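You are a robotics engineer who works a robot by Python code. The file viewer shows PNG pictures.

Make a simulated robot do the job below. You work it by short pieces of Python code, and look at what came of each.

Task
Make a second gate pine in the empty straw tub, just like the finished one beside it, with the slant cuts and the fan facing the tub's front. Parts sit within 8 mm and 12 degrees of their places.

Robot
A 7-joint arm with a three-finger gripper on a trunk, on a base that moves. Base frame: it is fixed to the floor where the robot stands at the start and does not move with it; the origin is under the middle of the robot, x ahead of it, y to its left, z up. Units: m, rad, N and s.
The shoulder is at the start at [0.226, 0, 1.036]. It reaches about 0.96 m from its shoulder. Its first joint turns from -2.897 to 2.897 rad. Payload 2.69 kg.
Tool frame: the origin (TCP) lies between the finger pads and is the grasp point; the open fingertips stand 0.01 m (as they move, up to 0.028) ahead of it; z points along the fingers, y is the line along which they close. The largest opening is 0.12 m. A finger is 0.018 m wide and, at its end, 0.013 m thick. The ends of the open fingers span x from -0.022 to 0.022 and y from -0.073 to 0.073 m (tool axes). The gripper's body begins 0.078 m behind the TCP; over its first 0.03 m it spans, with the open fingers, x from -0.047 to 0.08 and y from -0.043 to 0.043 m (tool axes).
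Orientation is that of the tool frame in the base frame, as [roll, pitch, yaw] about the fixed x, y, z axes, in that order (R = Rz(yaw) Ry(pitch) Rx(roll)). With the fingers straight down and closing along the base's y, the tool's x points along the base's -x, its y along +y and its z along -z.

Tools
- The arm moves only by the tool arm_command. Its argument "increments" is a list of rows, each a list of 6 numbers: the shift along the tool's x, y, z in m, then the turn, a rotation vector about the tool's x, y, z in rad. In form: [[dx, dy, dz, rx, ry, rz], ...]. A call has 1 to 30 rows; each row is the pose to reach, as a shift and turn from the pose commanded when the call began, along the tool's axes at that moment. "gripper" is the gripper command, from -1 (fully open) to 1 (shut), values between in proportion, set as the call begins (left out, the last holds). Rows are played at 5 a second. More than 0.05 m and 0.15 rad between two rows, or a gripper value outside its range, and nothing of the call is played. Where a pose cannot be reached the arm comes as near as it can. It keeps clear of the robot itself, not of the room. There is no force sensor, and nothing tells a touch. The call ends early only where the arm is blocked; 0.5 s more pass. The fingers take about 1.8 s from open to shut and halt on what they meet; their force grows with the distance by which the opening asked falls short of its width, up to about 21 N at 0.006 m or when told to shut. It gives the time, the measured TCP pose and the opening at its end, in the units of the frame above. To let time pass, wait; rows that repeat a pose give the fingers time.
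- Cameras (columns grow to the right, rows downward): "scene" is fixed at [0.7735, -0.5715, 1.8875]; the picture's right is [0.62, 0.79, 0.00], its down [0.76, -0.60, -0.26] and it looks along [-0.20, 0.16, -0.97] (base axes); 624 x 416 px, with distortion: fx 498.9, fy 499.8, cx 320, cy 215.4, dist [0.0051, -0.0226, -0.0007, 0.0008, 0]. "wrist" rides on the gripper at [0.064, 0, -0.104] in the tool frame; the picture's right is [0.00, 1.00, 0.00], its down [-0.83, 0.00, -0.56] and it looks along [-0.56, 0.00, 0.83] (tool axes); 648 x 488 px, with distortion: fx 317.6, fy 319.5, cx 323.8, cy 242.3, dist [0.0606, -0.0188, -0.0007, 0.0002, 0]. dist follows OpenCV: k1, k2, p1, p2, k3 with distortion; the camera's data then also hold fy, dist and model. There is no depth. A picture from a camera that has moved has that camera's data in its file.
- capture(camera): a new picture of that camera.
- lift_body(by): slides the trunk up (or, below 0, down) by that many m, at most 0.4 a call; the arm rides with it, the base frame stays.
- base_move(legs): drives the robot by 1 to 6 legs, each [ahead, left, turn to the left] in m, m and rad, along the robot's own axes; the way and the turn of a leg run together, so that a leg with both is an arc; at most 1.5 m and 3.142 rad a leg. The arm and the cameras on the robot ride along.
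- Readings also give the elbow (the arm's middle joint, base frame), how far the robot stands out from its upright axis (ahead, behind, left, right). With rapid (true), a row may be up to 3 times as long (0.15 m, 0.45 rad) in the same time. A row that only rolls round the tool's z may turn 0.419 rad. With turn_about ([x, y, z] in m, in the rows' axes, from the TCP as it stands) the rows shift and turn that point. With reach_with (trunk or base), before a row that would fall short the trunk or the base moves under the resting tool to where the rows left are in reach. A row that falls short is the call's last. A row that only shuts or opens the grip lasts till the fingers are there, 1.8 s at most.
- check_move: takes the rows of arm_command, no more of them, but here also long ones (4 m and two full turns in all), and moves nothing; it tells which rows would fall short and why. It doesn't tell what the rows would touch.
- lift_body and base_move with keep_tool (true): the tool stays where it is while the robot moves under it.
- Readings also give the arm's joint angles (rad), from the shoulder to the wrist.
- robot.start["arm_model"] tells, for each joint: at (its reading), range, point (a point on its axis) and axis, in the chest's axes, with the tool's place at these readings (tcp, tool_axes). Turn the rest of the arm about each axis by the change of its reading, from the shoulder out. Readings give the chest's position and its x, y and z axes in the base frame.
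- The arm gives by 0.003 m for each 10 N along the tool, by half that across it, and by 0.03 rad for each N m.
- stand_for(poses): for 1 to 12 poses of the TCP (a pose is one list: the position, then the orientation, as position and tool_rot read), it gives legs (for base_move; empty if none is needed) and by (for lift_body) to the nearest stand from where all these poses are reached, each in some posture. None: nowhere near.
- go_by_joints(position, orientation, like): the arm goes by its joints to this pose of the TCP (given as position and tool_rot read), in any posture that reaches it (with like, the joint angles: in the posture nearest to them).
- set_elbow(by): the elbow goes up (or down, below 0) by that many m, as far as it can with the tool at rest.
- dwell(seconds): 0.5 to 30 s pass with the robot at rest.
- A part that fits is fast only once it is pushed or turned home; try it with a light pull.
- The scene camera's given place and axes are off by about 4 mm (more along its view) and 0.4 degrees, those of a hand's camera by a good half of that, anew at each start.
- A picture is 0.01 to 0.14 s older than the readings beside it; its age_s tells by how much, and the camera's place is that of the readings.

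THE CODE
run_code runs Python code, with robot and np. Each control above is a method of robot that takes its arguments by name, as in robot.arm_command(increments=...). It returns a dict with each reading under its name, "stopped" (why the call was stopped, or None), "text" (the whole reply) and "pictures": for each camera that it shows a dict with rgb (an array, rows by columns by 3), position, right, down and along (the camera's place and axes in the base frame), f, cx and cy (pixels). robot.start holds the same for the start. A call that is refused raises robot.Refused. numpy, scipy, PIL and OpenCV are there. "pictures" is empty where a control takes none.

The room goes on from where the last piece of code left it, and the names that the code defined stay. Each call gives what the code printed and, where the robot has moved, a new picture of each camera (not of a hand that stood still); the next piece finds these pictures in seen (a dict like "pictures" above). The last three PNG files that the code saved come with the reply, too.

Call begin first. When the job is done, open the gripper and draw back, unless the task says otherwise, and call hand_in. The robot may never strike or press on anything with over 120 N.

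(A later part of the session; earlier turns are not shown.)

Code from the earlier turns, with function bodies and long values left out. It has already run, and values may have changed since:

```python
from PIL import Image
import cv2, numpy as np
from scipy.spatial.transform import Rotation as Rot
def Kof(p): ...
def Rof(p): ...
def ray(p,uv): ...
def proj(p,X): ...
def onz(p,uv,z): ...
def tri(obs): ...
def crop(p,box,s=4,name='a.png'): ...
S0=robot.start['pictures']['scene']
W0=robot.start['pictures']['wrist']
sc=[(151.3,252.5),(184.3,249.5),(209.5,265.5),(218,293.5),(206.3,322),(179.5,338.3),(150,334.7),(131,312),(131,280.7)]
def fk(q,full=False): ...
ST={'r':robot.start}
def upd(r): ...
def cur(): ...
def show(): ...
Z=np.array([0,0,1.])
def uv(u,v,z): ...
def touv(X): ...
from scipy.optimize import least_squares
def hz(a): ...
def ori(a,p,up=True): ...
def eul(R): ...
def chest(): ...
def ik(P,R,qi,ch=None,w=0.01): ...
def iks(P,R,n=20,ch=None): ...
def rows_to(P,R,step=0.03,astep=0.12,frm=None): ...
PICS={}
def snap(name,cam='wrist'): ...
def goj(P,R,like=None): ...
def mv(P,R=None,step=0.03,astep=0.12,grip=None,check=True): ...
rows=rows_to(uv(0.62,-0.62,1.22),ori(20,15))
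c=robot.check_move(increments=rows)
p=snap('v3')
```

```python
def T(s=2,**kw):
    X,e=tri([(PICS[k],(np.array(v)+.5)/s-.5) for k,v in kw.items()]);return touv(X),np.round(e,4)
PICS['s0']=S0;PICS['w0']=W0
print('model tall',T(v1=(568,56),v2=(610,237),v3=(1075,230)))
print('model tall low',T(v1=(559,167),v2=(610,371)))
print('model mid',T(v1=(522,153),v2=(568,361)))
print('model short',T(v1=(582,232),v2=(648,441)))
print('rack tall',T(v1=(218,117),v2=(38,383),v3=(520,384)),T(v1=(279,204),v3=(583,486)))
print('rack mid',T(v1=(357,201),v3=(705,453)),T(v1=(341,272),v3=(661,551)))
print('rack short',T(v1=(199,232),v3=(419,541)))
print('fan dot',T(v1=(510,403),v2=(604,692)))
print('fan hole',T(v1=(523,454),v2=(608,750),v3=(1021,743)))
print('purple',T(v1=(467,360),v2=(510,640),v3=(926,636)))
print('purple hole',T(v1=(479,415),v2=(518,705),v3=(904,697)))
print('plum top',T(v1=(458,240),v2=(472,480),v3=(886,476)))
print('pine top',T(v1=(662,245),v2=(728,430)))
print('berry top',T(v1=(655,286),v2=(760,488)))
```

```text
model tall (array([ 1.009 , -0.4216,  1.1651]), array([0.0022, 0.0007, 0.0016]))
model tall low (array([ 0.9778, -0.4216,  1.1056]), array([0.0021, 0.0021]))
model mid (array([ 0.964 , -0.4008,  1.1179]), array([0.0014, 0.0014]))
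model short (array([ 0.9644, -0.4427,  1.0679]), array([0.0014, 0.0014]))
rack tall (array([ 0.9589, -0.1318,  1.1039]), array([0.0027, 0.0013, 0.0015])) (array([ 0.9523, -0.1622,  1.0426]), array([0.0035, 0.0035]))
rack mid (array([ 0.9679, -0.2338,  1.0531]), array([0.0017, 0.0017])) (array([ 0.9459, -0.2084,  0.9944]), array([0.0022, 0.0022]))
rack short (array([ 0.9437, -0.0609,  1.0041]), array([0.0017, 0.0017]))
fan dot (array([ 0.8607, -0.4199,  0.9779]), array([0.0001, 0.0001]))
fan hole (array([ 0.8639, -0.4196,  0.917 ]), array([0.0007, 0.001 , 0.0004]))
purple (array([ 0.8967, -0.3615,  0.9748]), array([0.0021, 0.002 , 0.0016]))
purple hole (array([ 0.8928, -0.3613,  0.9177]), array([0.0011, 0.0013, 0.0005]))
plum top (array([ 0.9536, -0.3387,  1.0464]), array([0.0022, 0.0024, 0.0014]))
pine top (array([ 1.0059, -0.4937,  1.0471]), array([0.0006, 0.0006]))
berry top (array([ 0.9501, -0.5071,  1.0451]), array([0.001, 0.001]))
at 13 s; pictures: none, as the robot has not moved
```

```python
CAMP=np.array([0.064,0,-0.104]);CAML=np.array([-0.5556,0,0.8314])
def viewpose(T_,a,p,d):
    R=ori(a,p);return np.array(T_)-d*(R@CAML)-R@CAMP,R
def safe(P,R,**kw):
    c=robot.check_move(increments=rows_to(P,R,0.1,0.3))
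    if 'every row is in reach' not in c['text']: print('NOT OK',touv(P),c['text']);return False
    mv(P,R,**kw);return True
RC=uv(0.724,-0.066,0.86)
for n,(a,p,d) in dict(r1=(30,30,0.36),r2=(60,25,0.34),r3=(10,45,0.33)).items():
    P,R=viewpose(RC,a,p,d);print(touv(P))
    if safe(P,R,step=0.04): crop(snap(n),(0,0,648,488),2,n+'.png');show()
```

```text
[ 0.6364 -0.1166  1.0754]
NOT OK [ 0.6364 -0.1166  1.0754] would fall short: row 2, 3 (row 2: joint 4 at its end (1 is at the shoulder); short by 0.035 m and 0.105 rad; the last pose is in reach with the trunk moved by -0.05 m; with reach_with the robot looks for a place from which the rows are in reach)
[ 0.6694 -0.1605  1.0487]
NOT OK [ 0.6694 -0.1605  1.0487] would fall short: row 2, 3, 4 (row 2: joint 4 at its end (1 is at the shoulder); short by 0.036 m and 0.209 rad; another posture of the arm reaches the last pose; with reach_with the robot looks for a place from which the rows are in reach)
[ 0.6885 -0.0723  1.0649]
{'time': 14.7, 'position': [0.6485, -0.248, 1.0614], 'tool_rot': [3.136, -0.781, -0.081], 'opening': 0.12, 'joint angles': [0.463, 1.92, -1.121, 2.258, -1.801, 1.761, 1.614], 'elbow': [0.4815, -0.5905, 1.1748], 'robot x, y, heading': [-0.0093, -0.3384, -0.251], 'chest position': [0.1137, -0.3717, 1.0377]}
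at 15 s; pictures: scene, wrist, r3.png
```

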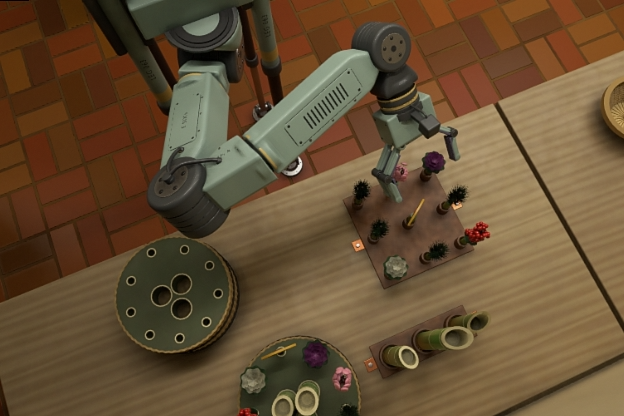

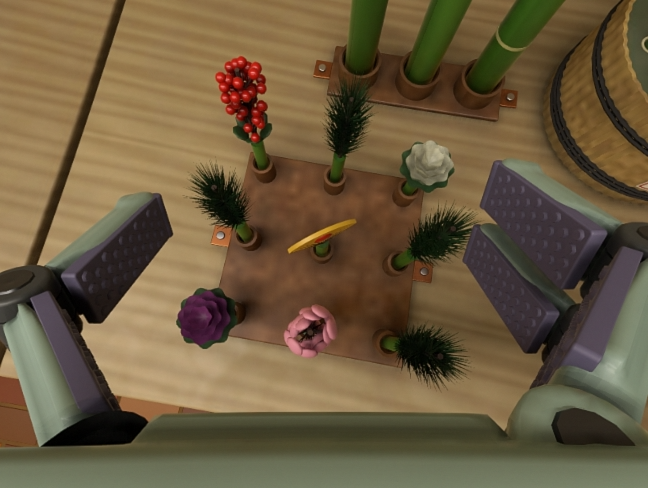

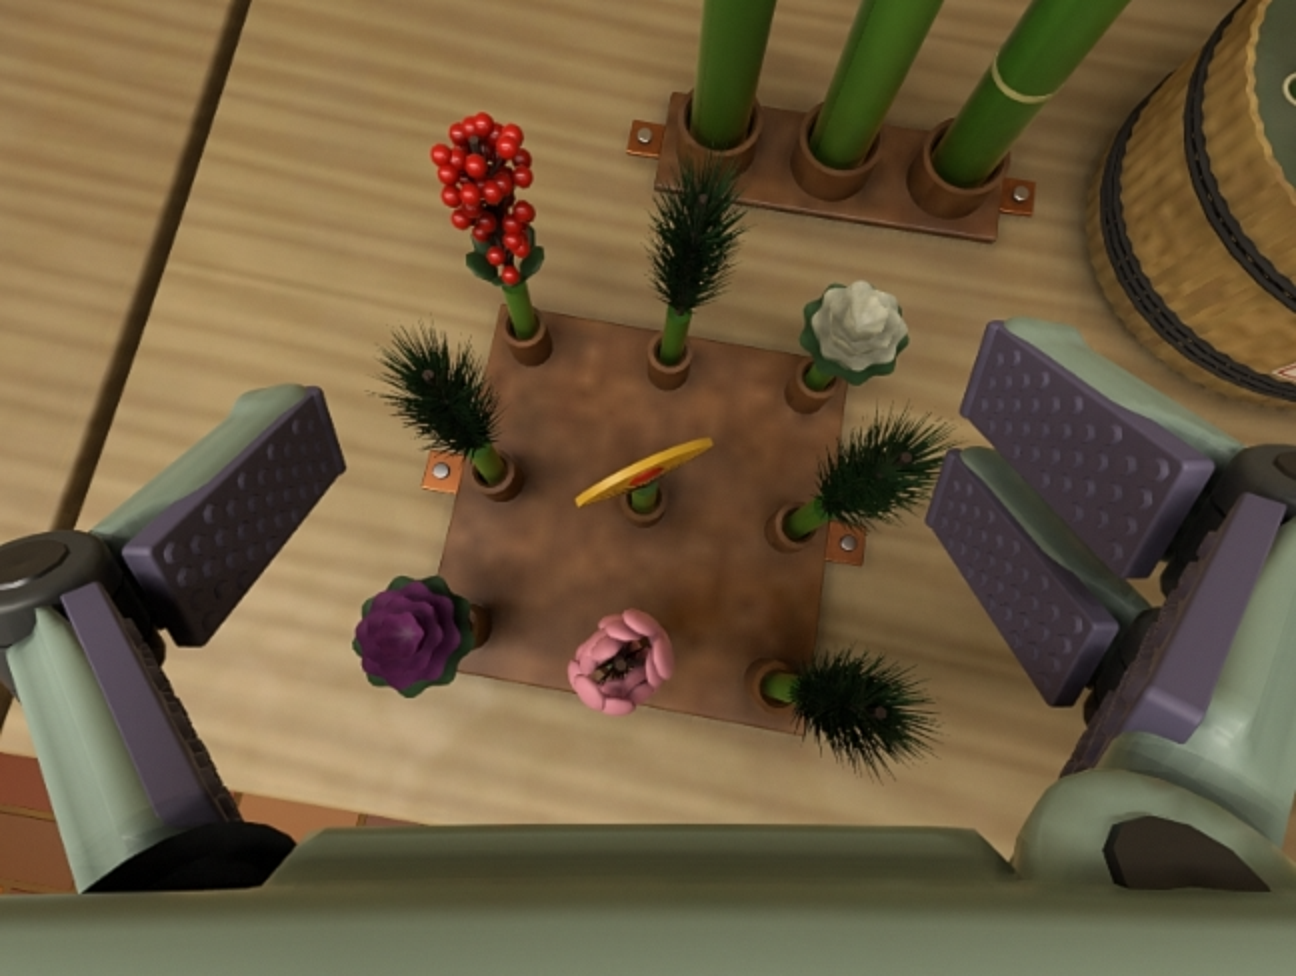

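```python
r=upd(robot.base_move(legs=[[-0.12,0,0]],keep_tool=True));show()
for n,(a,p,d) in dict(r1=(30,10,0.34),r2=(-10,5,0.34)).items():
    P,R=viewpose(RC,a,p,d);print(touv(P))
    if safe(P,R,step=0.04): crop(snap(n),(0,0,648,488),2,n+'.png');show()
```

```text
{'time': 17.6, 'position': [0.6498, -0.2493, 1.0617], 'tool_rot': [3.136, -0.781, -0.081], 'opening': 0.12, 'joint angles': [0.476, 1.869, -1.239, 1.977, -1.93, 1.59, 1.339], 'elbow': [0.3709, -0.5691, 1.1562], 'robot x, y, heading': [-0.1208, -0.3068, -0.253], 'chest position': [-0.0026, -0.3412, 1.0378]}
[ 0.5904 -0.1431  1.014 ]
NOT OK [ 0.5904 -0.1431  1.014 ] would fall short: row 3 (row 3: joint 4 at its end (1 is at the shoulder); short by 0.041 m and 0.227 rad; the last pose is in reach with the trunk moved by -0.15 m; with reach_with the robot looks for a place from which the rows are in reach)
[ 0.5594 -0.037   1.    ]
NOT OK [ 0.5594 -0.037   1.    ] would fall short: row 3 (row 3: joint 2, 6 at its end (1 is at the shoulder); short by 0.025 m and 0.122 rad; another posture of the arm reaches the last pose; with reach_with the robot looks for a place from which the rows are in reach)
at 18 s; pictures: scene, wrist
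```

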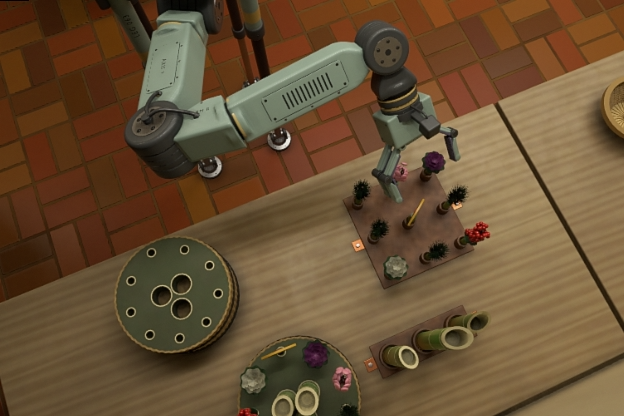

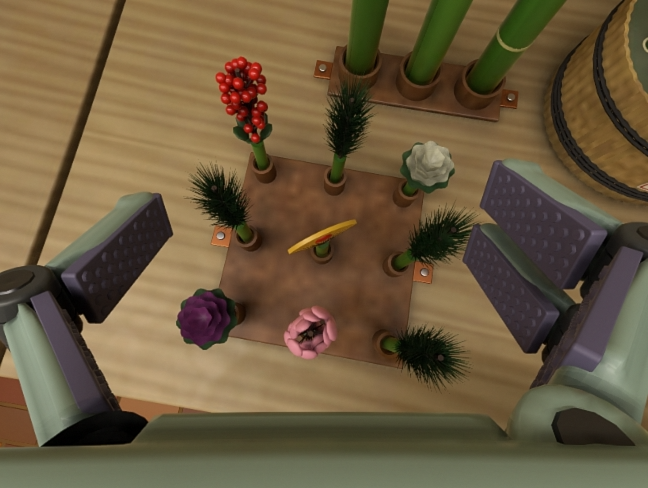

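```python
def shift(pa,pb,box=(200,20,480,380)):
    a=cv2.cvtColor(pa['rgb'],cv2.COLOR_RGB2GRAY).astype(np.float32)[box[1]:box[3],box[0]:box[2]];b=cv2.cvtColor(pb['rgb'],cv2.COLOR_RGB2GRAY).astype(np.float32)[box[1]:box[3],box[0]:box[2]]
    return cv2.phaseCorrelate(a,b)
snap('r3b');print(shift(PICS['r3'],PICS['r3b']),proj(PICS['r3b'],RC)-proj(PICS['r3'],RC))
for k in ['r3','r3b']:
    p=PICS[k];P,R=p['tcp'];print(R.T@(p['position']-P),(Rof(p)@R).ravel())
r=upd(robot.base_move(legs=[[-0.12,0,0]],keep_tool=True));show()
snap('r3c');print(shift(PICS['r3'],PICS['r3c']),proj(PICS['r3c'],RC)-proj(PICS['r3'],RC))
for n,(a,p,d) in dict(r1=(30,10,0.34),r2=(-10,5,0.34)).items():
    P,R=viewpose(RC,a,p,d);print(touv(P))
    if safe(P,R,step=0.04): crop(snap(n),(0,0,648,488),2,n+'.png');show()
```

```text
((0.2522013483680041, 0.6320457180285644), 0.9526959181567769) [[-1.2428 -0.8356]]
[ 0.0654  0.0001 -0.1033] [ 0.0043  1.     -0.0019 -0.831   0.0027 -0.5563 -0.5563  0.0038  0.831 ]
[ 0.0639  0.     -0.1056] [ 0.0053  1.     -0.0018 -0.8312  0.0034 -0.5559 -0.5558  0.0044  0.8312]
{'time': 20.8, 'position': [0.648, -0.2475, 1.0629], 'tool_rot': [3.136, -0.781, -0.081], 'opening': 0.12, 'joint angles': [0.386, 1.836, -1.326, 1.602, -1.984, 1.429, 1.079], 'elbow': [0.2726, -0.5126, 1.1414], 'robot x, y, heading': [-0.2419, -0.2777, -0.255], 'chest position': [-0.1205, -0.3109, 1.0379]}
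((-0.0696756210001297, 0.3651813876595611), 0.9423496175695348) [[ 0.4385 -1.2852]]
[ 0.5904 -0.1431  1.014 ]
{'time': 23.0, 'position': [0.5343, -0.2935, 1.0128], 'tool_rot': [3.124, -1.392, 0.28], 'opening': 0.12, 'joint angles': [0.976, 1.463, -1.461, 2.374, -2.789, 0.93, 1.232], 'elbow': [0.1297, -0.6603, 1.0021], 'robot x, y, heading': [-0.242, -0.2776, -0.255], 'chest position': [-0.1194, -0.3095, 1.036]}
[ 0.5594 -0.037   1.    ]
NOT OK [ 0.5594 -0.037   1.    ] would fall short: row 1, 2, 3 (row 1: joint 5 at its end (1 is at the shoulder); short by 0.026 m and 0.175 rad; another posture of the arm reaches the last pose; with reach_with the robot looks for a place from which the rows are in reach)
at 23 s; pictures: scene, wrist, r1.png
```

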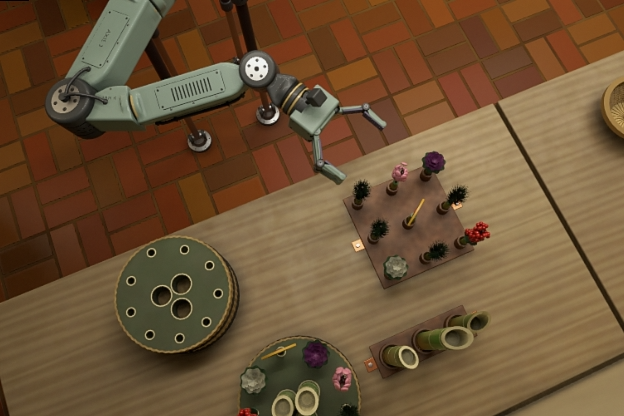

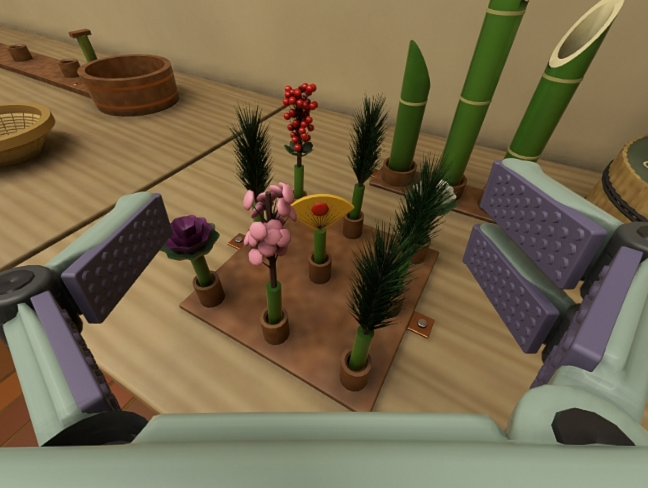

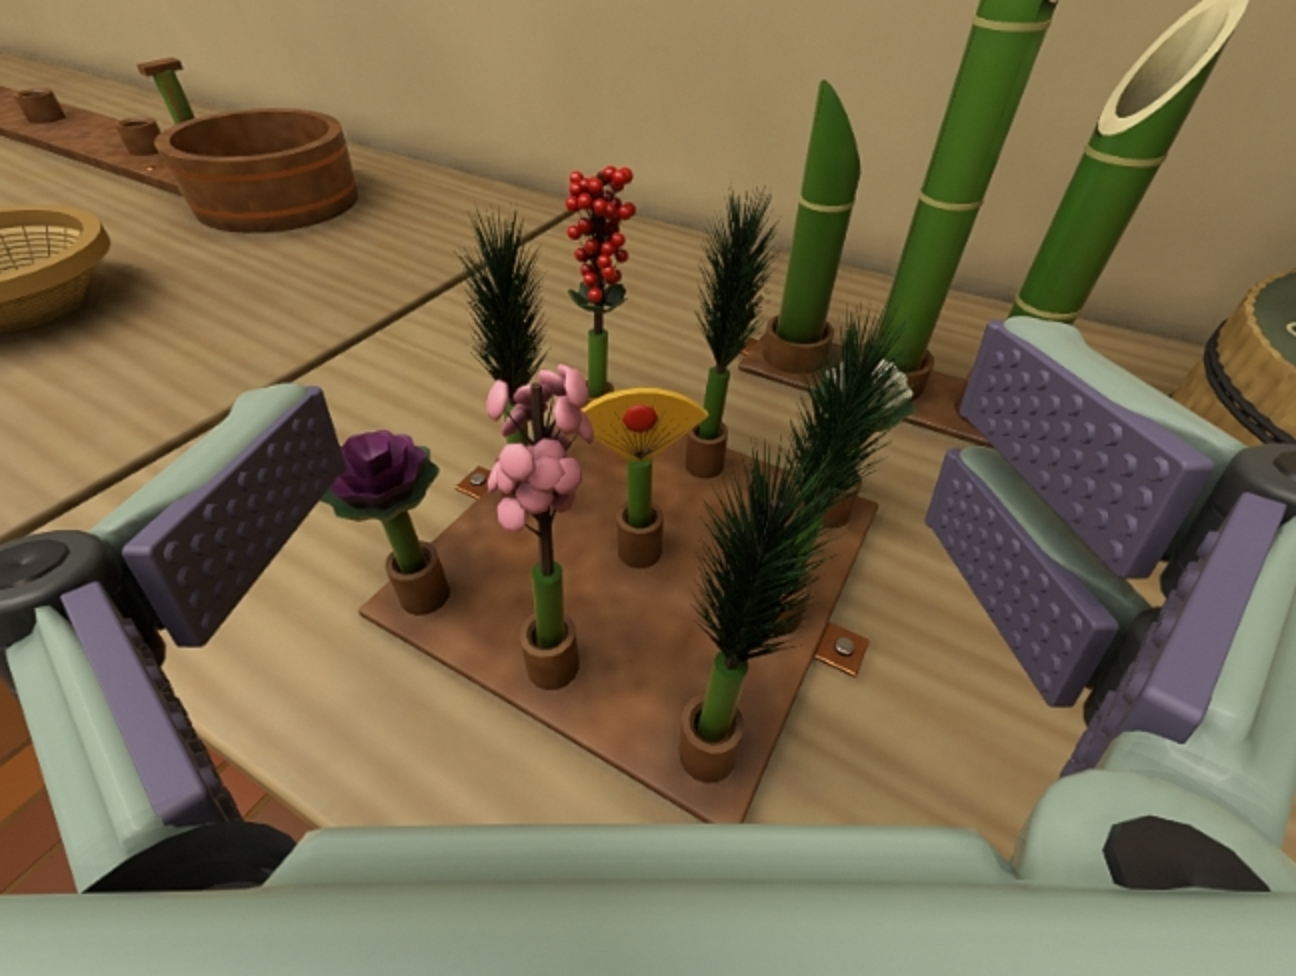

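```python
TC=uv(0.683,-0.574,0.912)
mv(uv(0.60,-0.25,1.10),ori(10,35),step=0.04)
r=upd(robot.set_elbow(by=0.1));show()
for n,(a,p,d) in dict(t1=(0,30,0.27),t2=(-30,25,0.28),t3=(-30,50,0.25),t4=(10,55,0.24),t5=(45,45,0.25),t6=(45,20,0.27),t7=(10,20,0.22)).items():
    P,R=viewpose(TC,a,p,d);print(n,touv(P))
    if safe(P,R,step=0.04): snap(n);print(ST['r']['joint angles'],touv(cur()[0]-P))
def sheet(names,s=1,cols=2,name='a.png'):
    ims=[PICS[n]['rgb'] for n in names if n in PICS]
    while len(ims)%cols: ims.append(ims[0]*0)
    Image.fromarray(np.vstack([np.hstack(ims[i:i+cols]) for i in range(0,len(ims),cols)])).save(name)
sheet(['t%d'%i for i in range(1,8)],cols=3)
```

```text
{'time': 25.4, 'position': [0.5137, -0.3965, 1.101], 'tool_rot': [-3.132, -0.963, -0.099], 'opening': 0.12, 'joint angles': [1.168, 2.152, -1.246, 2.164, -1.805, 0.977, 1.227], 'elbow': [0.0517, -0.6195, 1.2468], 'robot x, y, heading': [-0.242, -0.2776, -0.255], 'chest position': [-0.1201, -0.3095, 1.0393]}
t1 [ 0.6217 -0.574   1.0467]
[1.606, 1.649, -1.281, 1.997, -1.868, 0.862, 0.565] [0.0018 0.0018 0.0004]
t2 [ 0.6154 -0.535   1.0494]
[1.396, 1.756, -1.339, 2.183, -2.398, 1.4, 1.401] [-0.001  -0.0018  0.0005]
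t3 [ 0.6749 -0.5693  1.0397]
[1.19, 1.798, -1.306, 1.656, -1.913, 1.445, 1.023] [-0.0009  0.0025 -0.0007]
t4 [ 0.685  -0.5737  1.03  ]
[1.215, 1.669, -1.192, 1.447, -1.574, 1.34, 0.087] [ 0.0013 -0.0015  0.0013]
t5 [ 0.6685 -0.5885  1.0384]
[1.18, 1.539, -1.025, 1.18, -1.267, 1.494, -0.735] [-0.0007  0.0004 -0.0008]
t6 [ 0.6237 -0.6333  1.034 ]
[1.344, 1.251, -0.866, 1.304, -1.126, 1.367, -0.89] [-0.0006 -0.0015  0.0006]
t7 [ 0.6296 -0.5834  0.9937]
[1.569, 1.134, -1.14, 1.969, -1.918, 0.895, 0.051] [-0.0003 -0.0003 -0.0001]
at 36 s; pictures: scene, wrist, a.png
```

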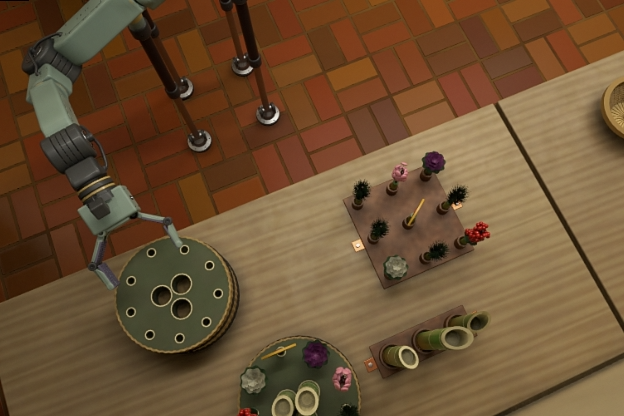

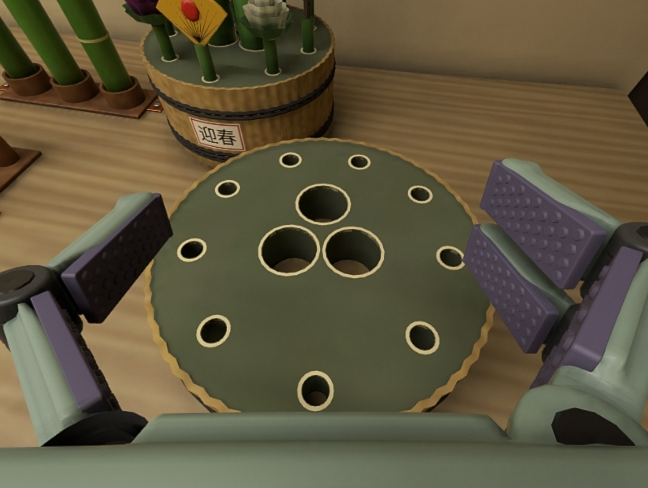

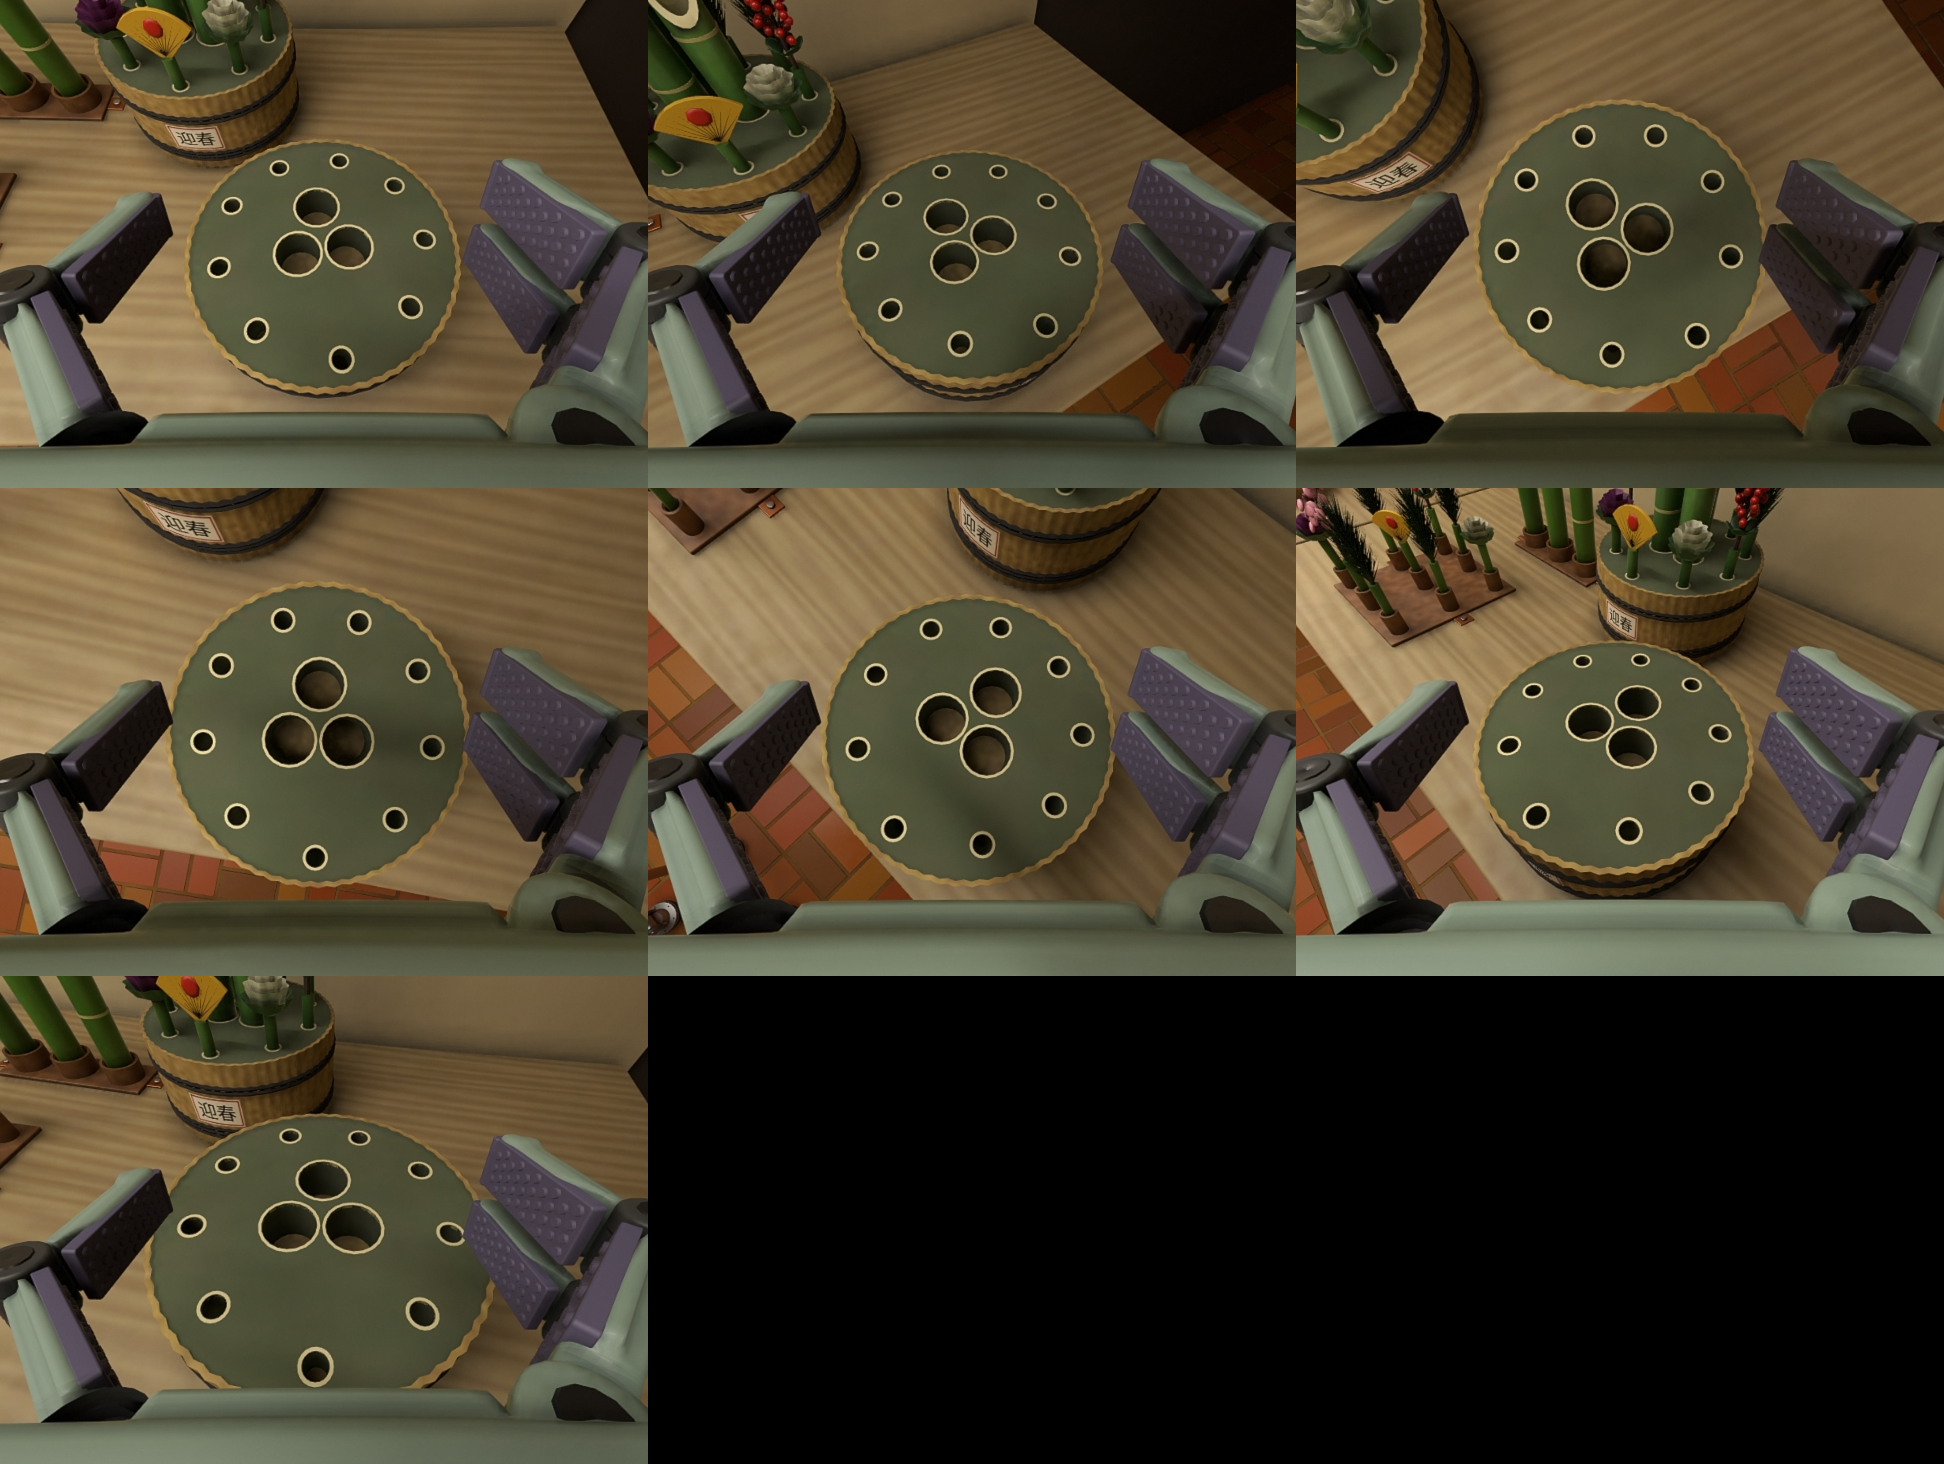

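```python
from scipy.ndimage import map_coordinates, gaussian_filter
H0=np.array([onz(S0,s_,0.909) for s_ in sc]+[onz(S0,np.array(s_)/3,0.909) for s_ in [(545,926),(545,852),(485,887)]])  # 9 back,10 left,11 right
H0[:,2]=0.912
def samp(p,X,ch=None):
    sh=X.shape[:-1];q=proj(p,X.reshape(-1,3))
    img=p['rgb'].astype(float)
    g=img[...,0] if ch is None else ch(img)
    return map_coordinates(g,[q[:,1],q[:,0]],order=1,cval=0).reshape(sh)
def ringfit(p,c,r,search=0.008,w=0.0022):
    # matched search then radial refinement in the plane z=c[2]
    res=0.0005;n=int((search+r+0.004)/res);g=np.arange(-n,n+1)*res
    gx,gy=np.meshgrid(g,g);X=np.stack([c[0]+gx,c[1]+gy,np.full_like(gx,c[2])],-1)
    I=samp(p,X).astype(np.float32)
    m=int((r+0.004)/res);k=np.arange(-m,m+1)*res;rr=np.hypot(*np.meshgrid(k,k))
    Kk=np.exp(-((rr-r)/0.0011)**2).astype(np.float32)
    sc_=cv2.matchTemplate(I,Kk,cv2.TM_CCOEFF_NORMED);_,mx,_,loc=cv2.minMaxLoc(sc_)
    c=np.array([c[0]+g[loc[0]+m],c[1]+g[loc[1]+m],c[2]])
    th=np.linspace(0,2*np.pi,72,endpoint=False);dr=np.linspace(-w,w,23)
    for it in range(3):
        D=np.stack([np.cos(th),np.sin(th),0*th],-1)
        I=samp(p,c+D[:,None,:]*(r+dr)[None,:,None])
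        pk=I.max(1);base=np.maximum(I[:,0],I[:,-1])
        W=np.clip(I-((pk+base)/2)[:,None],0,None);ok=(pk-base>25)&(W.sum(1)>0)
        if ok.sum()<24: return None
        off=(W*dr).sum(1)[ok]/W.sum(1)[ok]
        A=np.c_[D[ok,:2],np.ones(ok.sum())];wt=np.ones(ok.sum())
        for j in range(4):
            s=np.linalg.lstsq(A*wt[:,None],off*wt,rcond=None)[0];e=off-A@s;wt=1/np.sqrt(1+(e/0.0002)**2)
        c=c+np.r_[s[:2],0];r=r+s[2]
    return dict(c=c,r=r,uv=proj(p,c)[0],score=mx,n=int(ok.sum()),e=float(np.median(abs(e))))
RR=[0.0085]*9+[0.020]*3
OBS={}
for n in ['t%d'%i for i in range(1,8)]+['v1','w0']:
    o={}
    for j in range(12):
        f=ringfit(PICS[n],H0[j],RR[j],search=0.011)
        if f and f['score']>0.6 and f['n']>50:o[j]=f
    OBS[n]=o;print(n,len(o),np.array([f['r'] for f in o.values()])*1000,np.mean([f['c']-H0[j] for j,f in o.items()],0),np.mean([f['e'] for f in o.values()]))
```

```text
t1 12 [ 8.3176  8.3289  8.3404  8.3487  8.3635  8.381   8.3809  8.3498  8.3395 19.9008 19.869  19.8586] [-0.0005  0.0019  0.    ] 4.274731460750762e-05
t2 12 [ 8.3075  8.324   8.3335  8.3268  8.3456  8.3875  8.3601  8.3475  8.3208 19.8873 19.8653 19.8703] [0.     0.0003 0.    ] 4.4698480797152394e-05
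t3 12 [ 8.2914  8.3072  8.3087  8.3305  8.3464  8.3489  8.3519  8.3275  8.3    19.8436 19.8045 19.8032] [0.0005 0.0007 0.    ] 3.8330435758426e-05
t4 12 [ 8.2933  8.2926  8.3032  8.3094  8.3152  8.3222  8.2949  8.2938  8.2778 19.8206 19.8153 19.7747] [-0.0003  0.0016  0.    ] 4.32841601279927e-05
t5 12 [ 8.3083  8.3404  8.3591  8.3576  8.3738  8.3665  8.3256  8.3001  8.3128 19.8668 19.8842 19.8572] [-0.0013  0.0028  0.    ] 4.109077069245126e-05
t6 12 [ 8.3623  8.4175  8.4279  8.4808  8.4986  8.4638  8.413   8.3645  8.3435 20.1398 20.0664 20.0211] [0.0002 0.0037 0.    ] 5.431343128750342e-05
t7 12 [ 8.2725  8.2853  8.3055  8.3444  8.3342  8.3201  8.2955  8.2715  8.2816 19.7901 19.7755 19.7564] [-0.0017  0.0022  0.    ] 4.068037682574525e-05
v1 10 [ 8.3366  8.3634  8.3872  8.4054  8.3851  8.3699  8.3432 19.88   19.8674 19.8446] [0.0015 0.004  0.    ] 5.535729254847291e-05
w0 8 [ 8.2717  8.2866  8.2221  8.2793  8.2893  8.2907 19.7203 19.7384] [-0.0049 -0.0026  0.    ] 5.1733448615780125e-05
at 36 s; pictures: none, as the robot has not moved
```

```python
names=[n for n in PICS if 'tcp' in PICS[n]]
mp=np.array([PICS[n]['tcp'][1].T@(PICS[n]['position']-PICS[n]['tcp'][0]) for n in names]);mr=Rot.from_matrix([PICS[n]['tcp'][1].T@Rof(PICS[n]).T for n in names])
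MP0=mp.mean(0);MR0=mr.mean().as_matrix();print(MP0,mp.std(0),MR0,(mr*mr.mean().inv()).as_rotvec().std(0))
PICS['w0']=dict(W0);PICS['w0']['tcp']=(np.array(robot.start['position']),Rot.from_euler('xyz',robot.start['tool_rot']).as_matrix())
def toolof(p):
    Rc=Rof(p).T;u_,_,vt=np.linalg.svd(Rc);Rc=u_@vt
    R1=Rc@MR0.T;P1=p['position']-R1@MP0
    if 'tcp' not in p: return P1,R1
    P2,R2=p['tcp'];return (P1+P2)/2,Rot.from_matrix([R1,R2]).mean().as_matrix()
def camfrom(p,P,R,m):
    q=dict(p);Rc=R@Rot.from_rotvec(m[3:6]).as_matrix()@MR0
    q['position']=P+R@(MP0+m[:3]);q['right'],q['down'],q['along']=Rc.T;return q
def pert(PR,d): return PR[0]+d[:3],Rot.from_rotvec(d[3:]).as_matrix()@PR[1]
vn=list(OBS);TP={n:toolof(PICS[n]) for n in vn}
def res(x):
    m=x[:6];H=np.c_[x[6:30].reshape(12,2),np.full(12,x[30])];out=[m[:3]/0.0025,m[3:]/0.004]
    for i,n in enumerate(vn):
        d=x[31+6*i:37+6*i];q=camfrom(PICS[n],*pert(TP[n],d),m);js=list(OBS[n])
        out+=[((proj(q,H[js])-np.array([OBS[n][j]['uv'] for j in js]))/0.08).ravel(),d[:3]/0.0007,d[3:]/0.002]
    return np.concatenate(out)
x=np.r_[np.zeros(6),H0[:,:2].ravel(),0.912,np.zeros(6*len(vn))]
s=least_squares(res,x,x_scale=0.001);x=s.x;sd=np.sqrt(np.diag(np.linalg.inv(s.jac.T@s.jac)))
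print('cost',s.cost,len(s.fun));print('mount',x[:6],sd[:6]);print('z',x[30],sd[30],sd[6:8]);print(x[31:].reshape(-1,6))
MT=x[:6].copy();H=np.c_[x[6:30].reshape(12,2),np.full(12,x[30])];print(touv(H))
c=H[:9].mean(0);d=touv(H-c);print(touv(c),np.hypot(d[:,0],d[:,1]),np.degrees(np.arctan2(d[:,1],d[:,0])))
```

```text
[ 0.0641 -0.     -0.1036] [0.0006 0.0007 0.0009] [[ 0.0049 -0.8312 -0.556 ]
 [ 1.      0.004   0.0028]
 [-0.0001 -0.556   0.8312]] [0.0016 0.0013 0.0008]
cost 26.474121701445743 264
mount [-0.0014  0.0008  0.0012 -0.0034 -0.0062 -0.0012] [0.0007 0.0004 0.0009 0.0014 0.0008 0.0012]
z 0.9113472174039636 0.0007762117431310136 [0.0005 0.0004]
[[-0.0002 -0.0007 -0.0003  0.0003 -0.0004  0.0022]
 [ 0.0003  0.0005  0.0003 -0.0017 -0.0016  0.0006]
 [ 0.0003 -0.0005  0.0001 -0.0009  0.0001  0.0004]
 [-0.0003  0.0004 -0.0002  0.     -0.001   0.0002]
 [-0.0004 -0.0001 -0.0001  0.0004 -0.0002 -0.0065]
 [ 0.0003  0.0003 -0.0007 -0.0031  0.0059  0.0014]
 [ 0.0004  0.0002  0.0006 -0.0002 -0.0019  0.0008]
 [-0.0002 -0.0004 -0.0003 -0.0016  0.0023 -0.0002]
 [-0.0003  0.0003  0.0006  0.0005  0.0011  0.0012]]
[[ 0.5904 -0.5882  0.9113]
 [ 0.6103 -0.5257  0.9113]
 [ 0.6596 -0.4909  0.9113]
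 [ 0.7177 -0.4939  0.9113]
 [ 0.7595 -0.5332  0.9113]
 [ 0.7682 -0.59    0.9113]
 [ 0.7402 -0.64    0.9113]
 [ 0.6856 -0.6603  0.9113]
 [ 0.6281 -0.6419  0.9113]
 [ 0.7171 -0.5688  0.9113]
 [ 0.6723 -0.5539  0.9113]
 [ 0.6788 -0.5964  0.9113]]
[ 0.6844 -0.5738  0.9113] [0.0951 0.0883 0.0865 0.0866 0.0854 0.0854 0.0866 0.0865 0.0884 0.0331 0.0233 0.0233] [-171.2803  147.0188  106.6474   67.3534   28.3698  -10.9125  -49.9027  -89.2278 -129.5914    8.7519  121.2483 -103.8454]
at 36 s; pictures: none, as the robot has not moved
```

```python
def cal(p):
    if isinstance(p,str):p=PICS[p]
    return camfrom(p,*toolof(p),MT)
mv(uv(0.62,-0.45,1.10),ori(15,30),step=0.04)
for n,(T_,a,p,d) in dict(r4=(RC,55,25,0.30),r5=(RC,15,22,0.30),r6=(RC,-15,32,0.30),b1=(uv(0.95,-0.145,0.93),0,15,0.33),b2=(uv(0.95,-0.145,0.93),30,15,0.33)).items():
    P,R=viewpose(T_,a,p,d);print(n,touv(P))
    if n=='r4': mv(P+Z*0.06,R,step=0.04)
    if safe(P,R,step=0.04): snap(n);print(ST['r']['joint angles'],touv(cur()[0]-P))
sheet(['r4','r5','r6','b1','b2'],cols=3)
```

```text
r4 [ 0.6733 -0.1384  1.0145]
[0.806, 1.33, -1.171, 1.838, -1.712, 0.878, -0.005] [0.0006 0.0006 0.0009]
r5 [ 0.6309 -0.0909  1.0097]
[0.55, 1.351, -1.272, 2.149, -2.719, 1.48, 1.131] [ 0.0025 -0.0017  0.0004]
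r6 [ 0.6574 -0.0482  1.0241]
[0.161, 1.712, -1.412, 1.681, -2.436, 1.848, 1.581] [-0.0016  0.0012 -0.0008]
b1 [ 0.8163 -0.145   1.0894]
[0.456, 1.798, -1.52, 1.534, -2.597, 1.127, 1.372] [-0.0003 -0.0009  0.    ]
b2 [ 0.8342 -0.2118  1.0894]
[0.738, 1.887, -1.634, 1.452, -1.88, 0.3, 0.656] [0.0005 0.0012 0.0015]
at 47 s; pictures: scene, wrist, a.png
```

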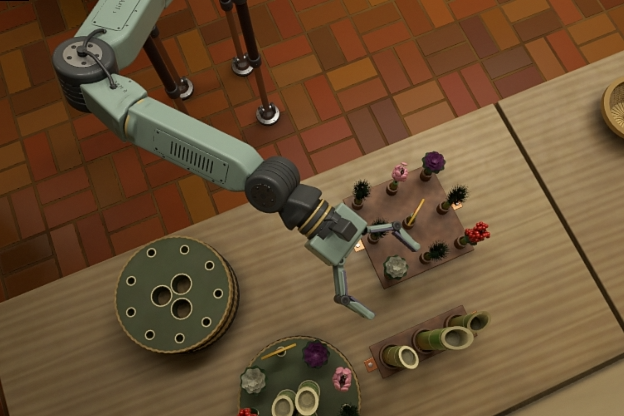

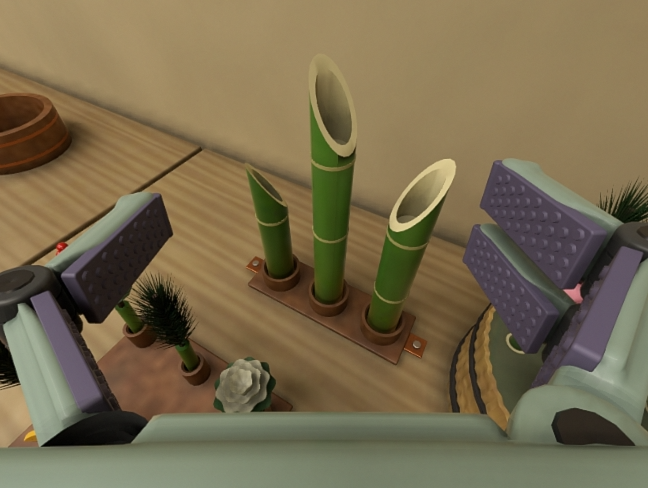

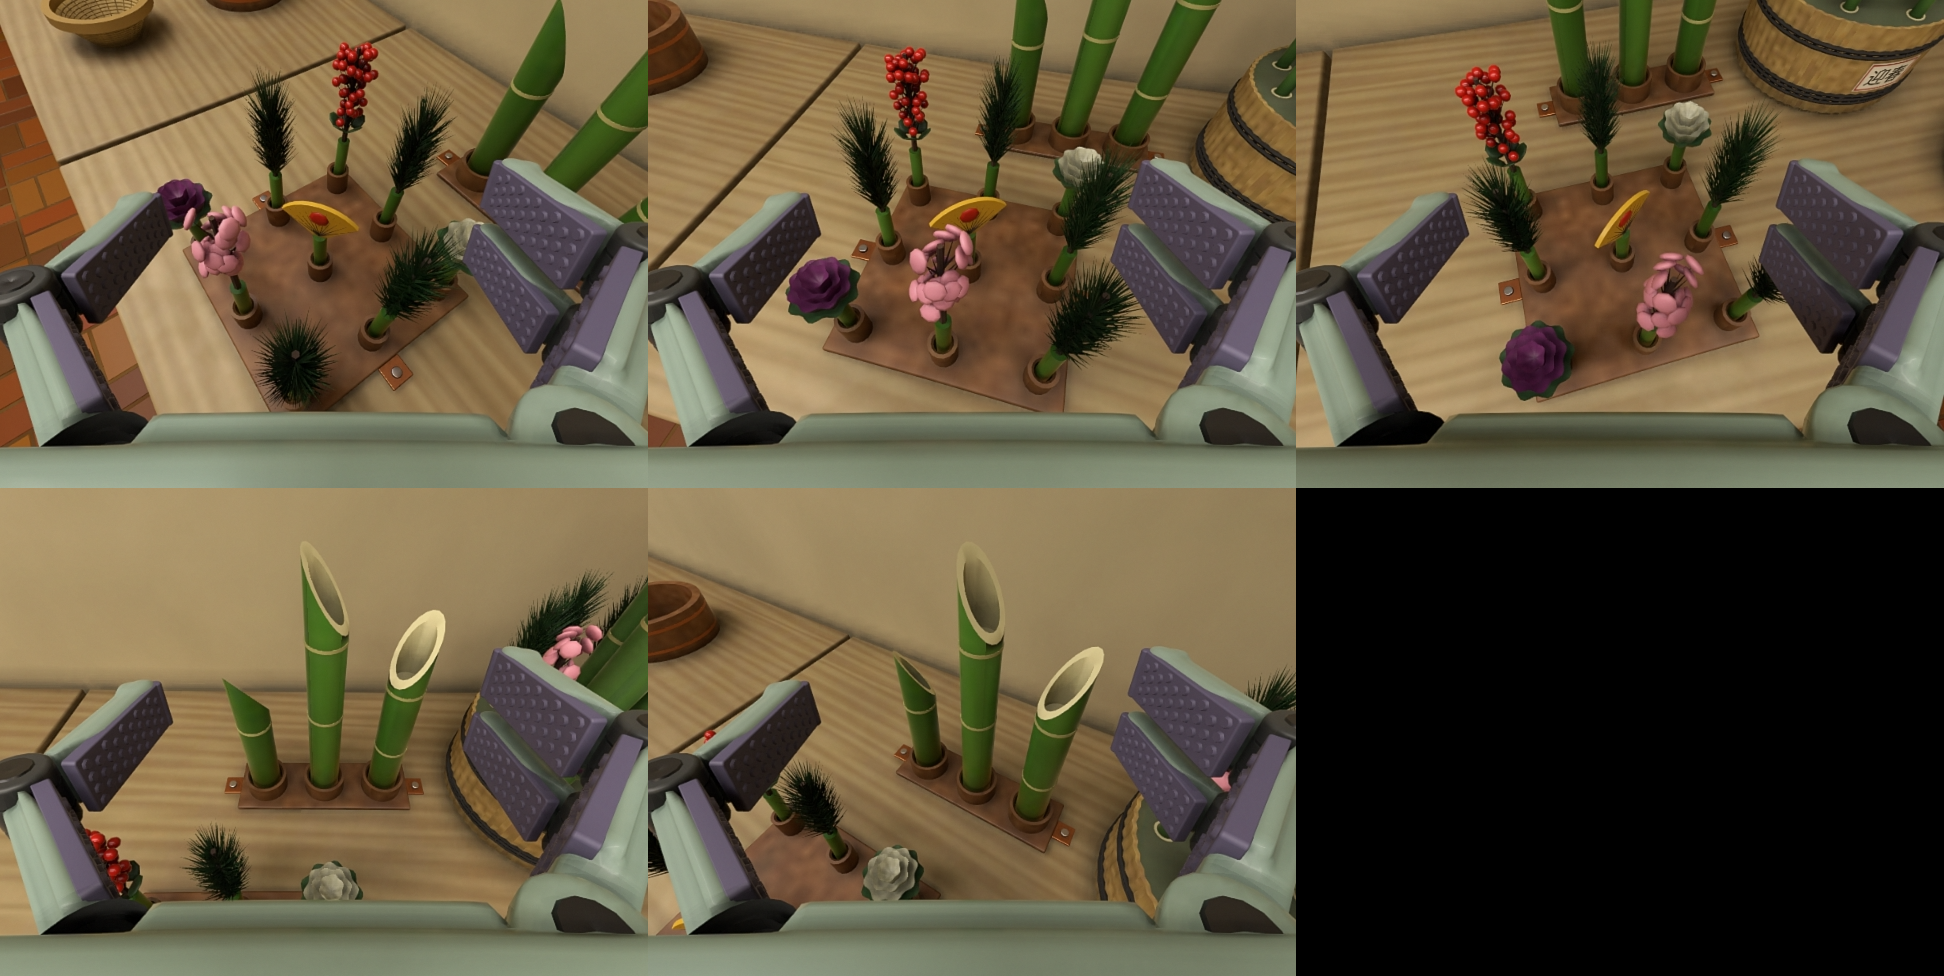

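```python
def T(s=2,**kw):
    X,e=tri([(cal(k),(np.array(v)+.5)/s-.5) for k,v in kw.items()]);return touv(X),np.round(e,4)
print('plum holder',T(r1=(549,637),r5=(592,690)))
print('pineFR holder',T(r1=(711,720),r5=(790,744),r6=(874,620),r3=(775,687)))
print('fan holder',T(r1=(640,519),r4=(640,526),r6=(654,510)))
print('berry holder',T(r4=(675,352),r5=(540,364),r3=(526,330)))
print('bolt R',T(r1=(845,647),r3=(848,543),r4=(795,745),r6=(859,472)))
print('bolt L',T(r1=(477,480),r3=(441,470),r5=(430,497),r6=(424,582)))
print('plate corner',T(r1=(360,610),r5=(352,697)))
print('berry stem top',T(r1=(598,332),r4=(686,282),r5=(536,298)))
print('pineB stem top',T(r1=(718,371),r6=(612,300)))
print('pine tip FR',T(r3=(881,712),r4=(591,708)))
print('fan dot',T(r1=(640,417),r4=(637,436),r5=(639,431),r6=(656,438)))
print('fan tipL',T(r1=(578,410),r4=(567,411),r5=(563,449),r3=(578,503)),T(r1=(708,414),r4=(716,462),r5=(716,403),r3=(712,442)))
crop(PICS['r1'],(150,70,470,420),5,'a.png')
crop(PICS['r4'],(150,30,490,420),5,'b.png')
```

```text
plum holder (array([ 0.6359, -0.0696,  0.8316]), array([0.0001, 0.0001]))
pineFR holder (array([ 0.6361, -0.1531,  0.834 ]), array([0.0009, 0.0009, 0.0006, 0.0006]))
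fan holder (array([ 0.7185, -0.0704,  0.8322]), array([0.0026, 0.0023, 0.0026]))
berry holder (array([0.8054, 0.0151, 0.8314]), array([0.0044, 0.0039, 0.0012]))
bolt R (array([ 0.7215, -0.1918,  0.8015]), array([0.0012, 0.0006, 0.0011, 0.0016]))
bolt L (array([0.7208, 0.0545, 0.8033]), array([0.0006, 0.0004, 0.0015, 0.0012]))
plate corner (array([0.6132, 0.0421, 0.8014]), array([0.0002, 0.0002]))
berry stem top (array([0.8065, 0.011 , 0.882 ]), array([0.0008, 0.001 , 0.0018]))
pineB stem top (array([ 0.808 , -0.0719,  0.8809]), array([0.0009, 0.0009]))
pine tip FR (array([ 0.6448, -0.1599,  0.9598]), array([0., 0.]))
fan dot (array([ 0.7193, -0.0692,  0.905 ]), array([0.001 , 0.0005, 0.0012, 0.001 ]))
fan tipL (array([ 0.702 , -0.0439,  0.9089]), array([0.0031, 0.0016, 0.002 , 0.0015])) (array([ 0.7396, -0.096 ,  0.9048]), array([0.0004, 0.0019, 0.0023, 0.0008]))
at 47 s; pictures: a.png, b.png
```

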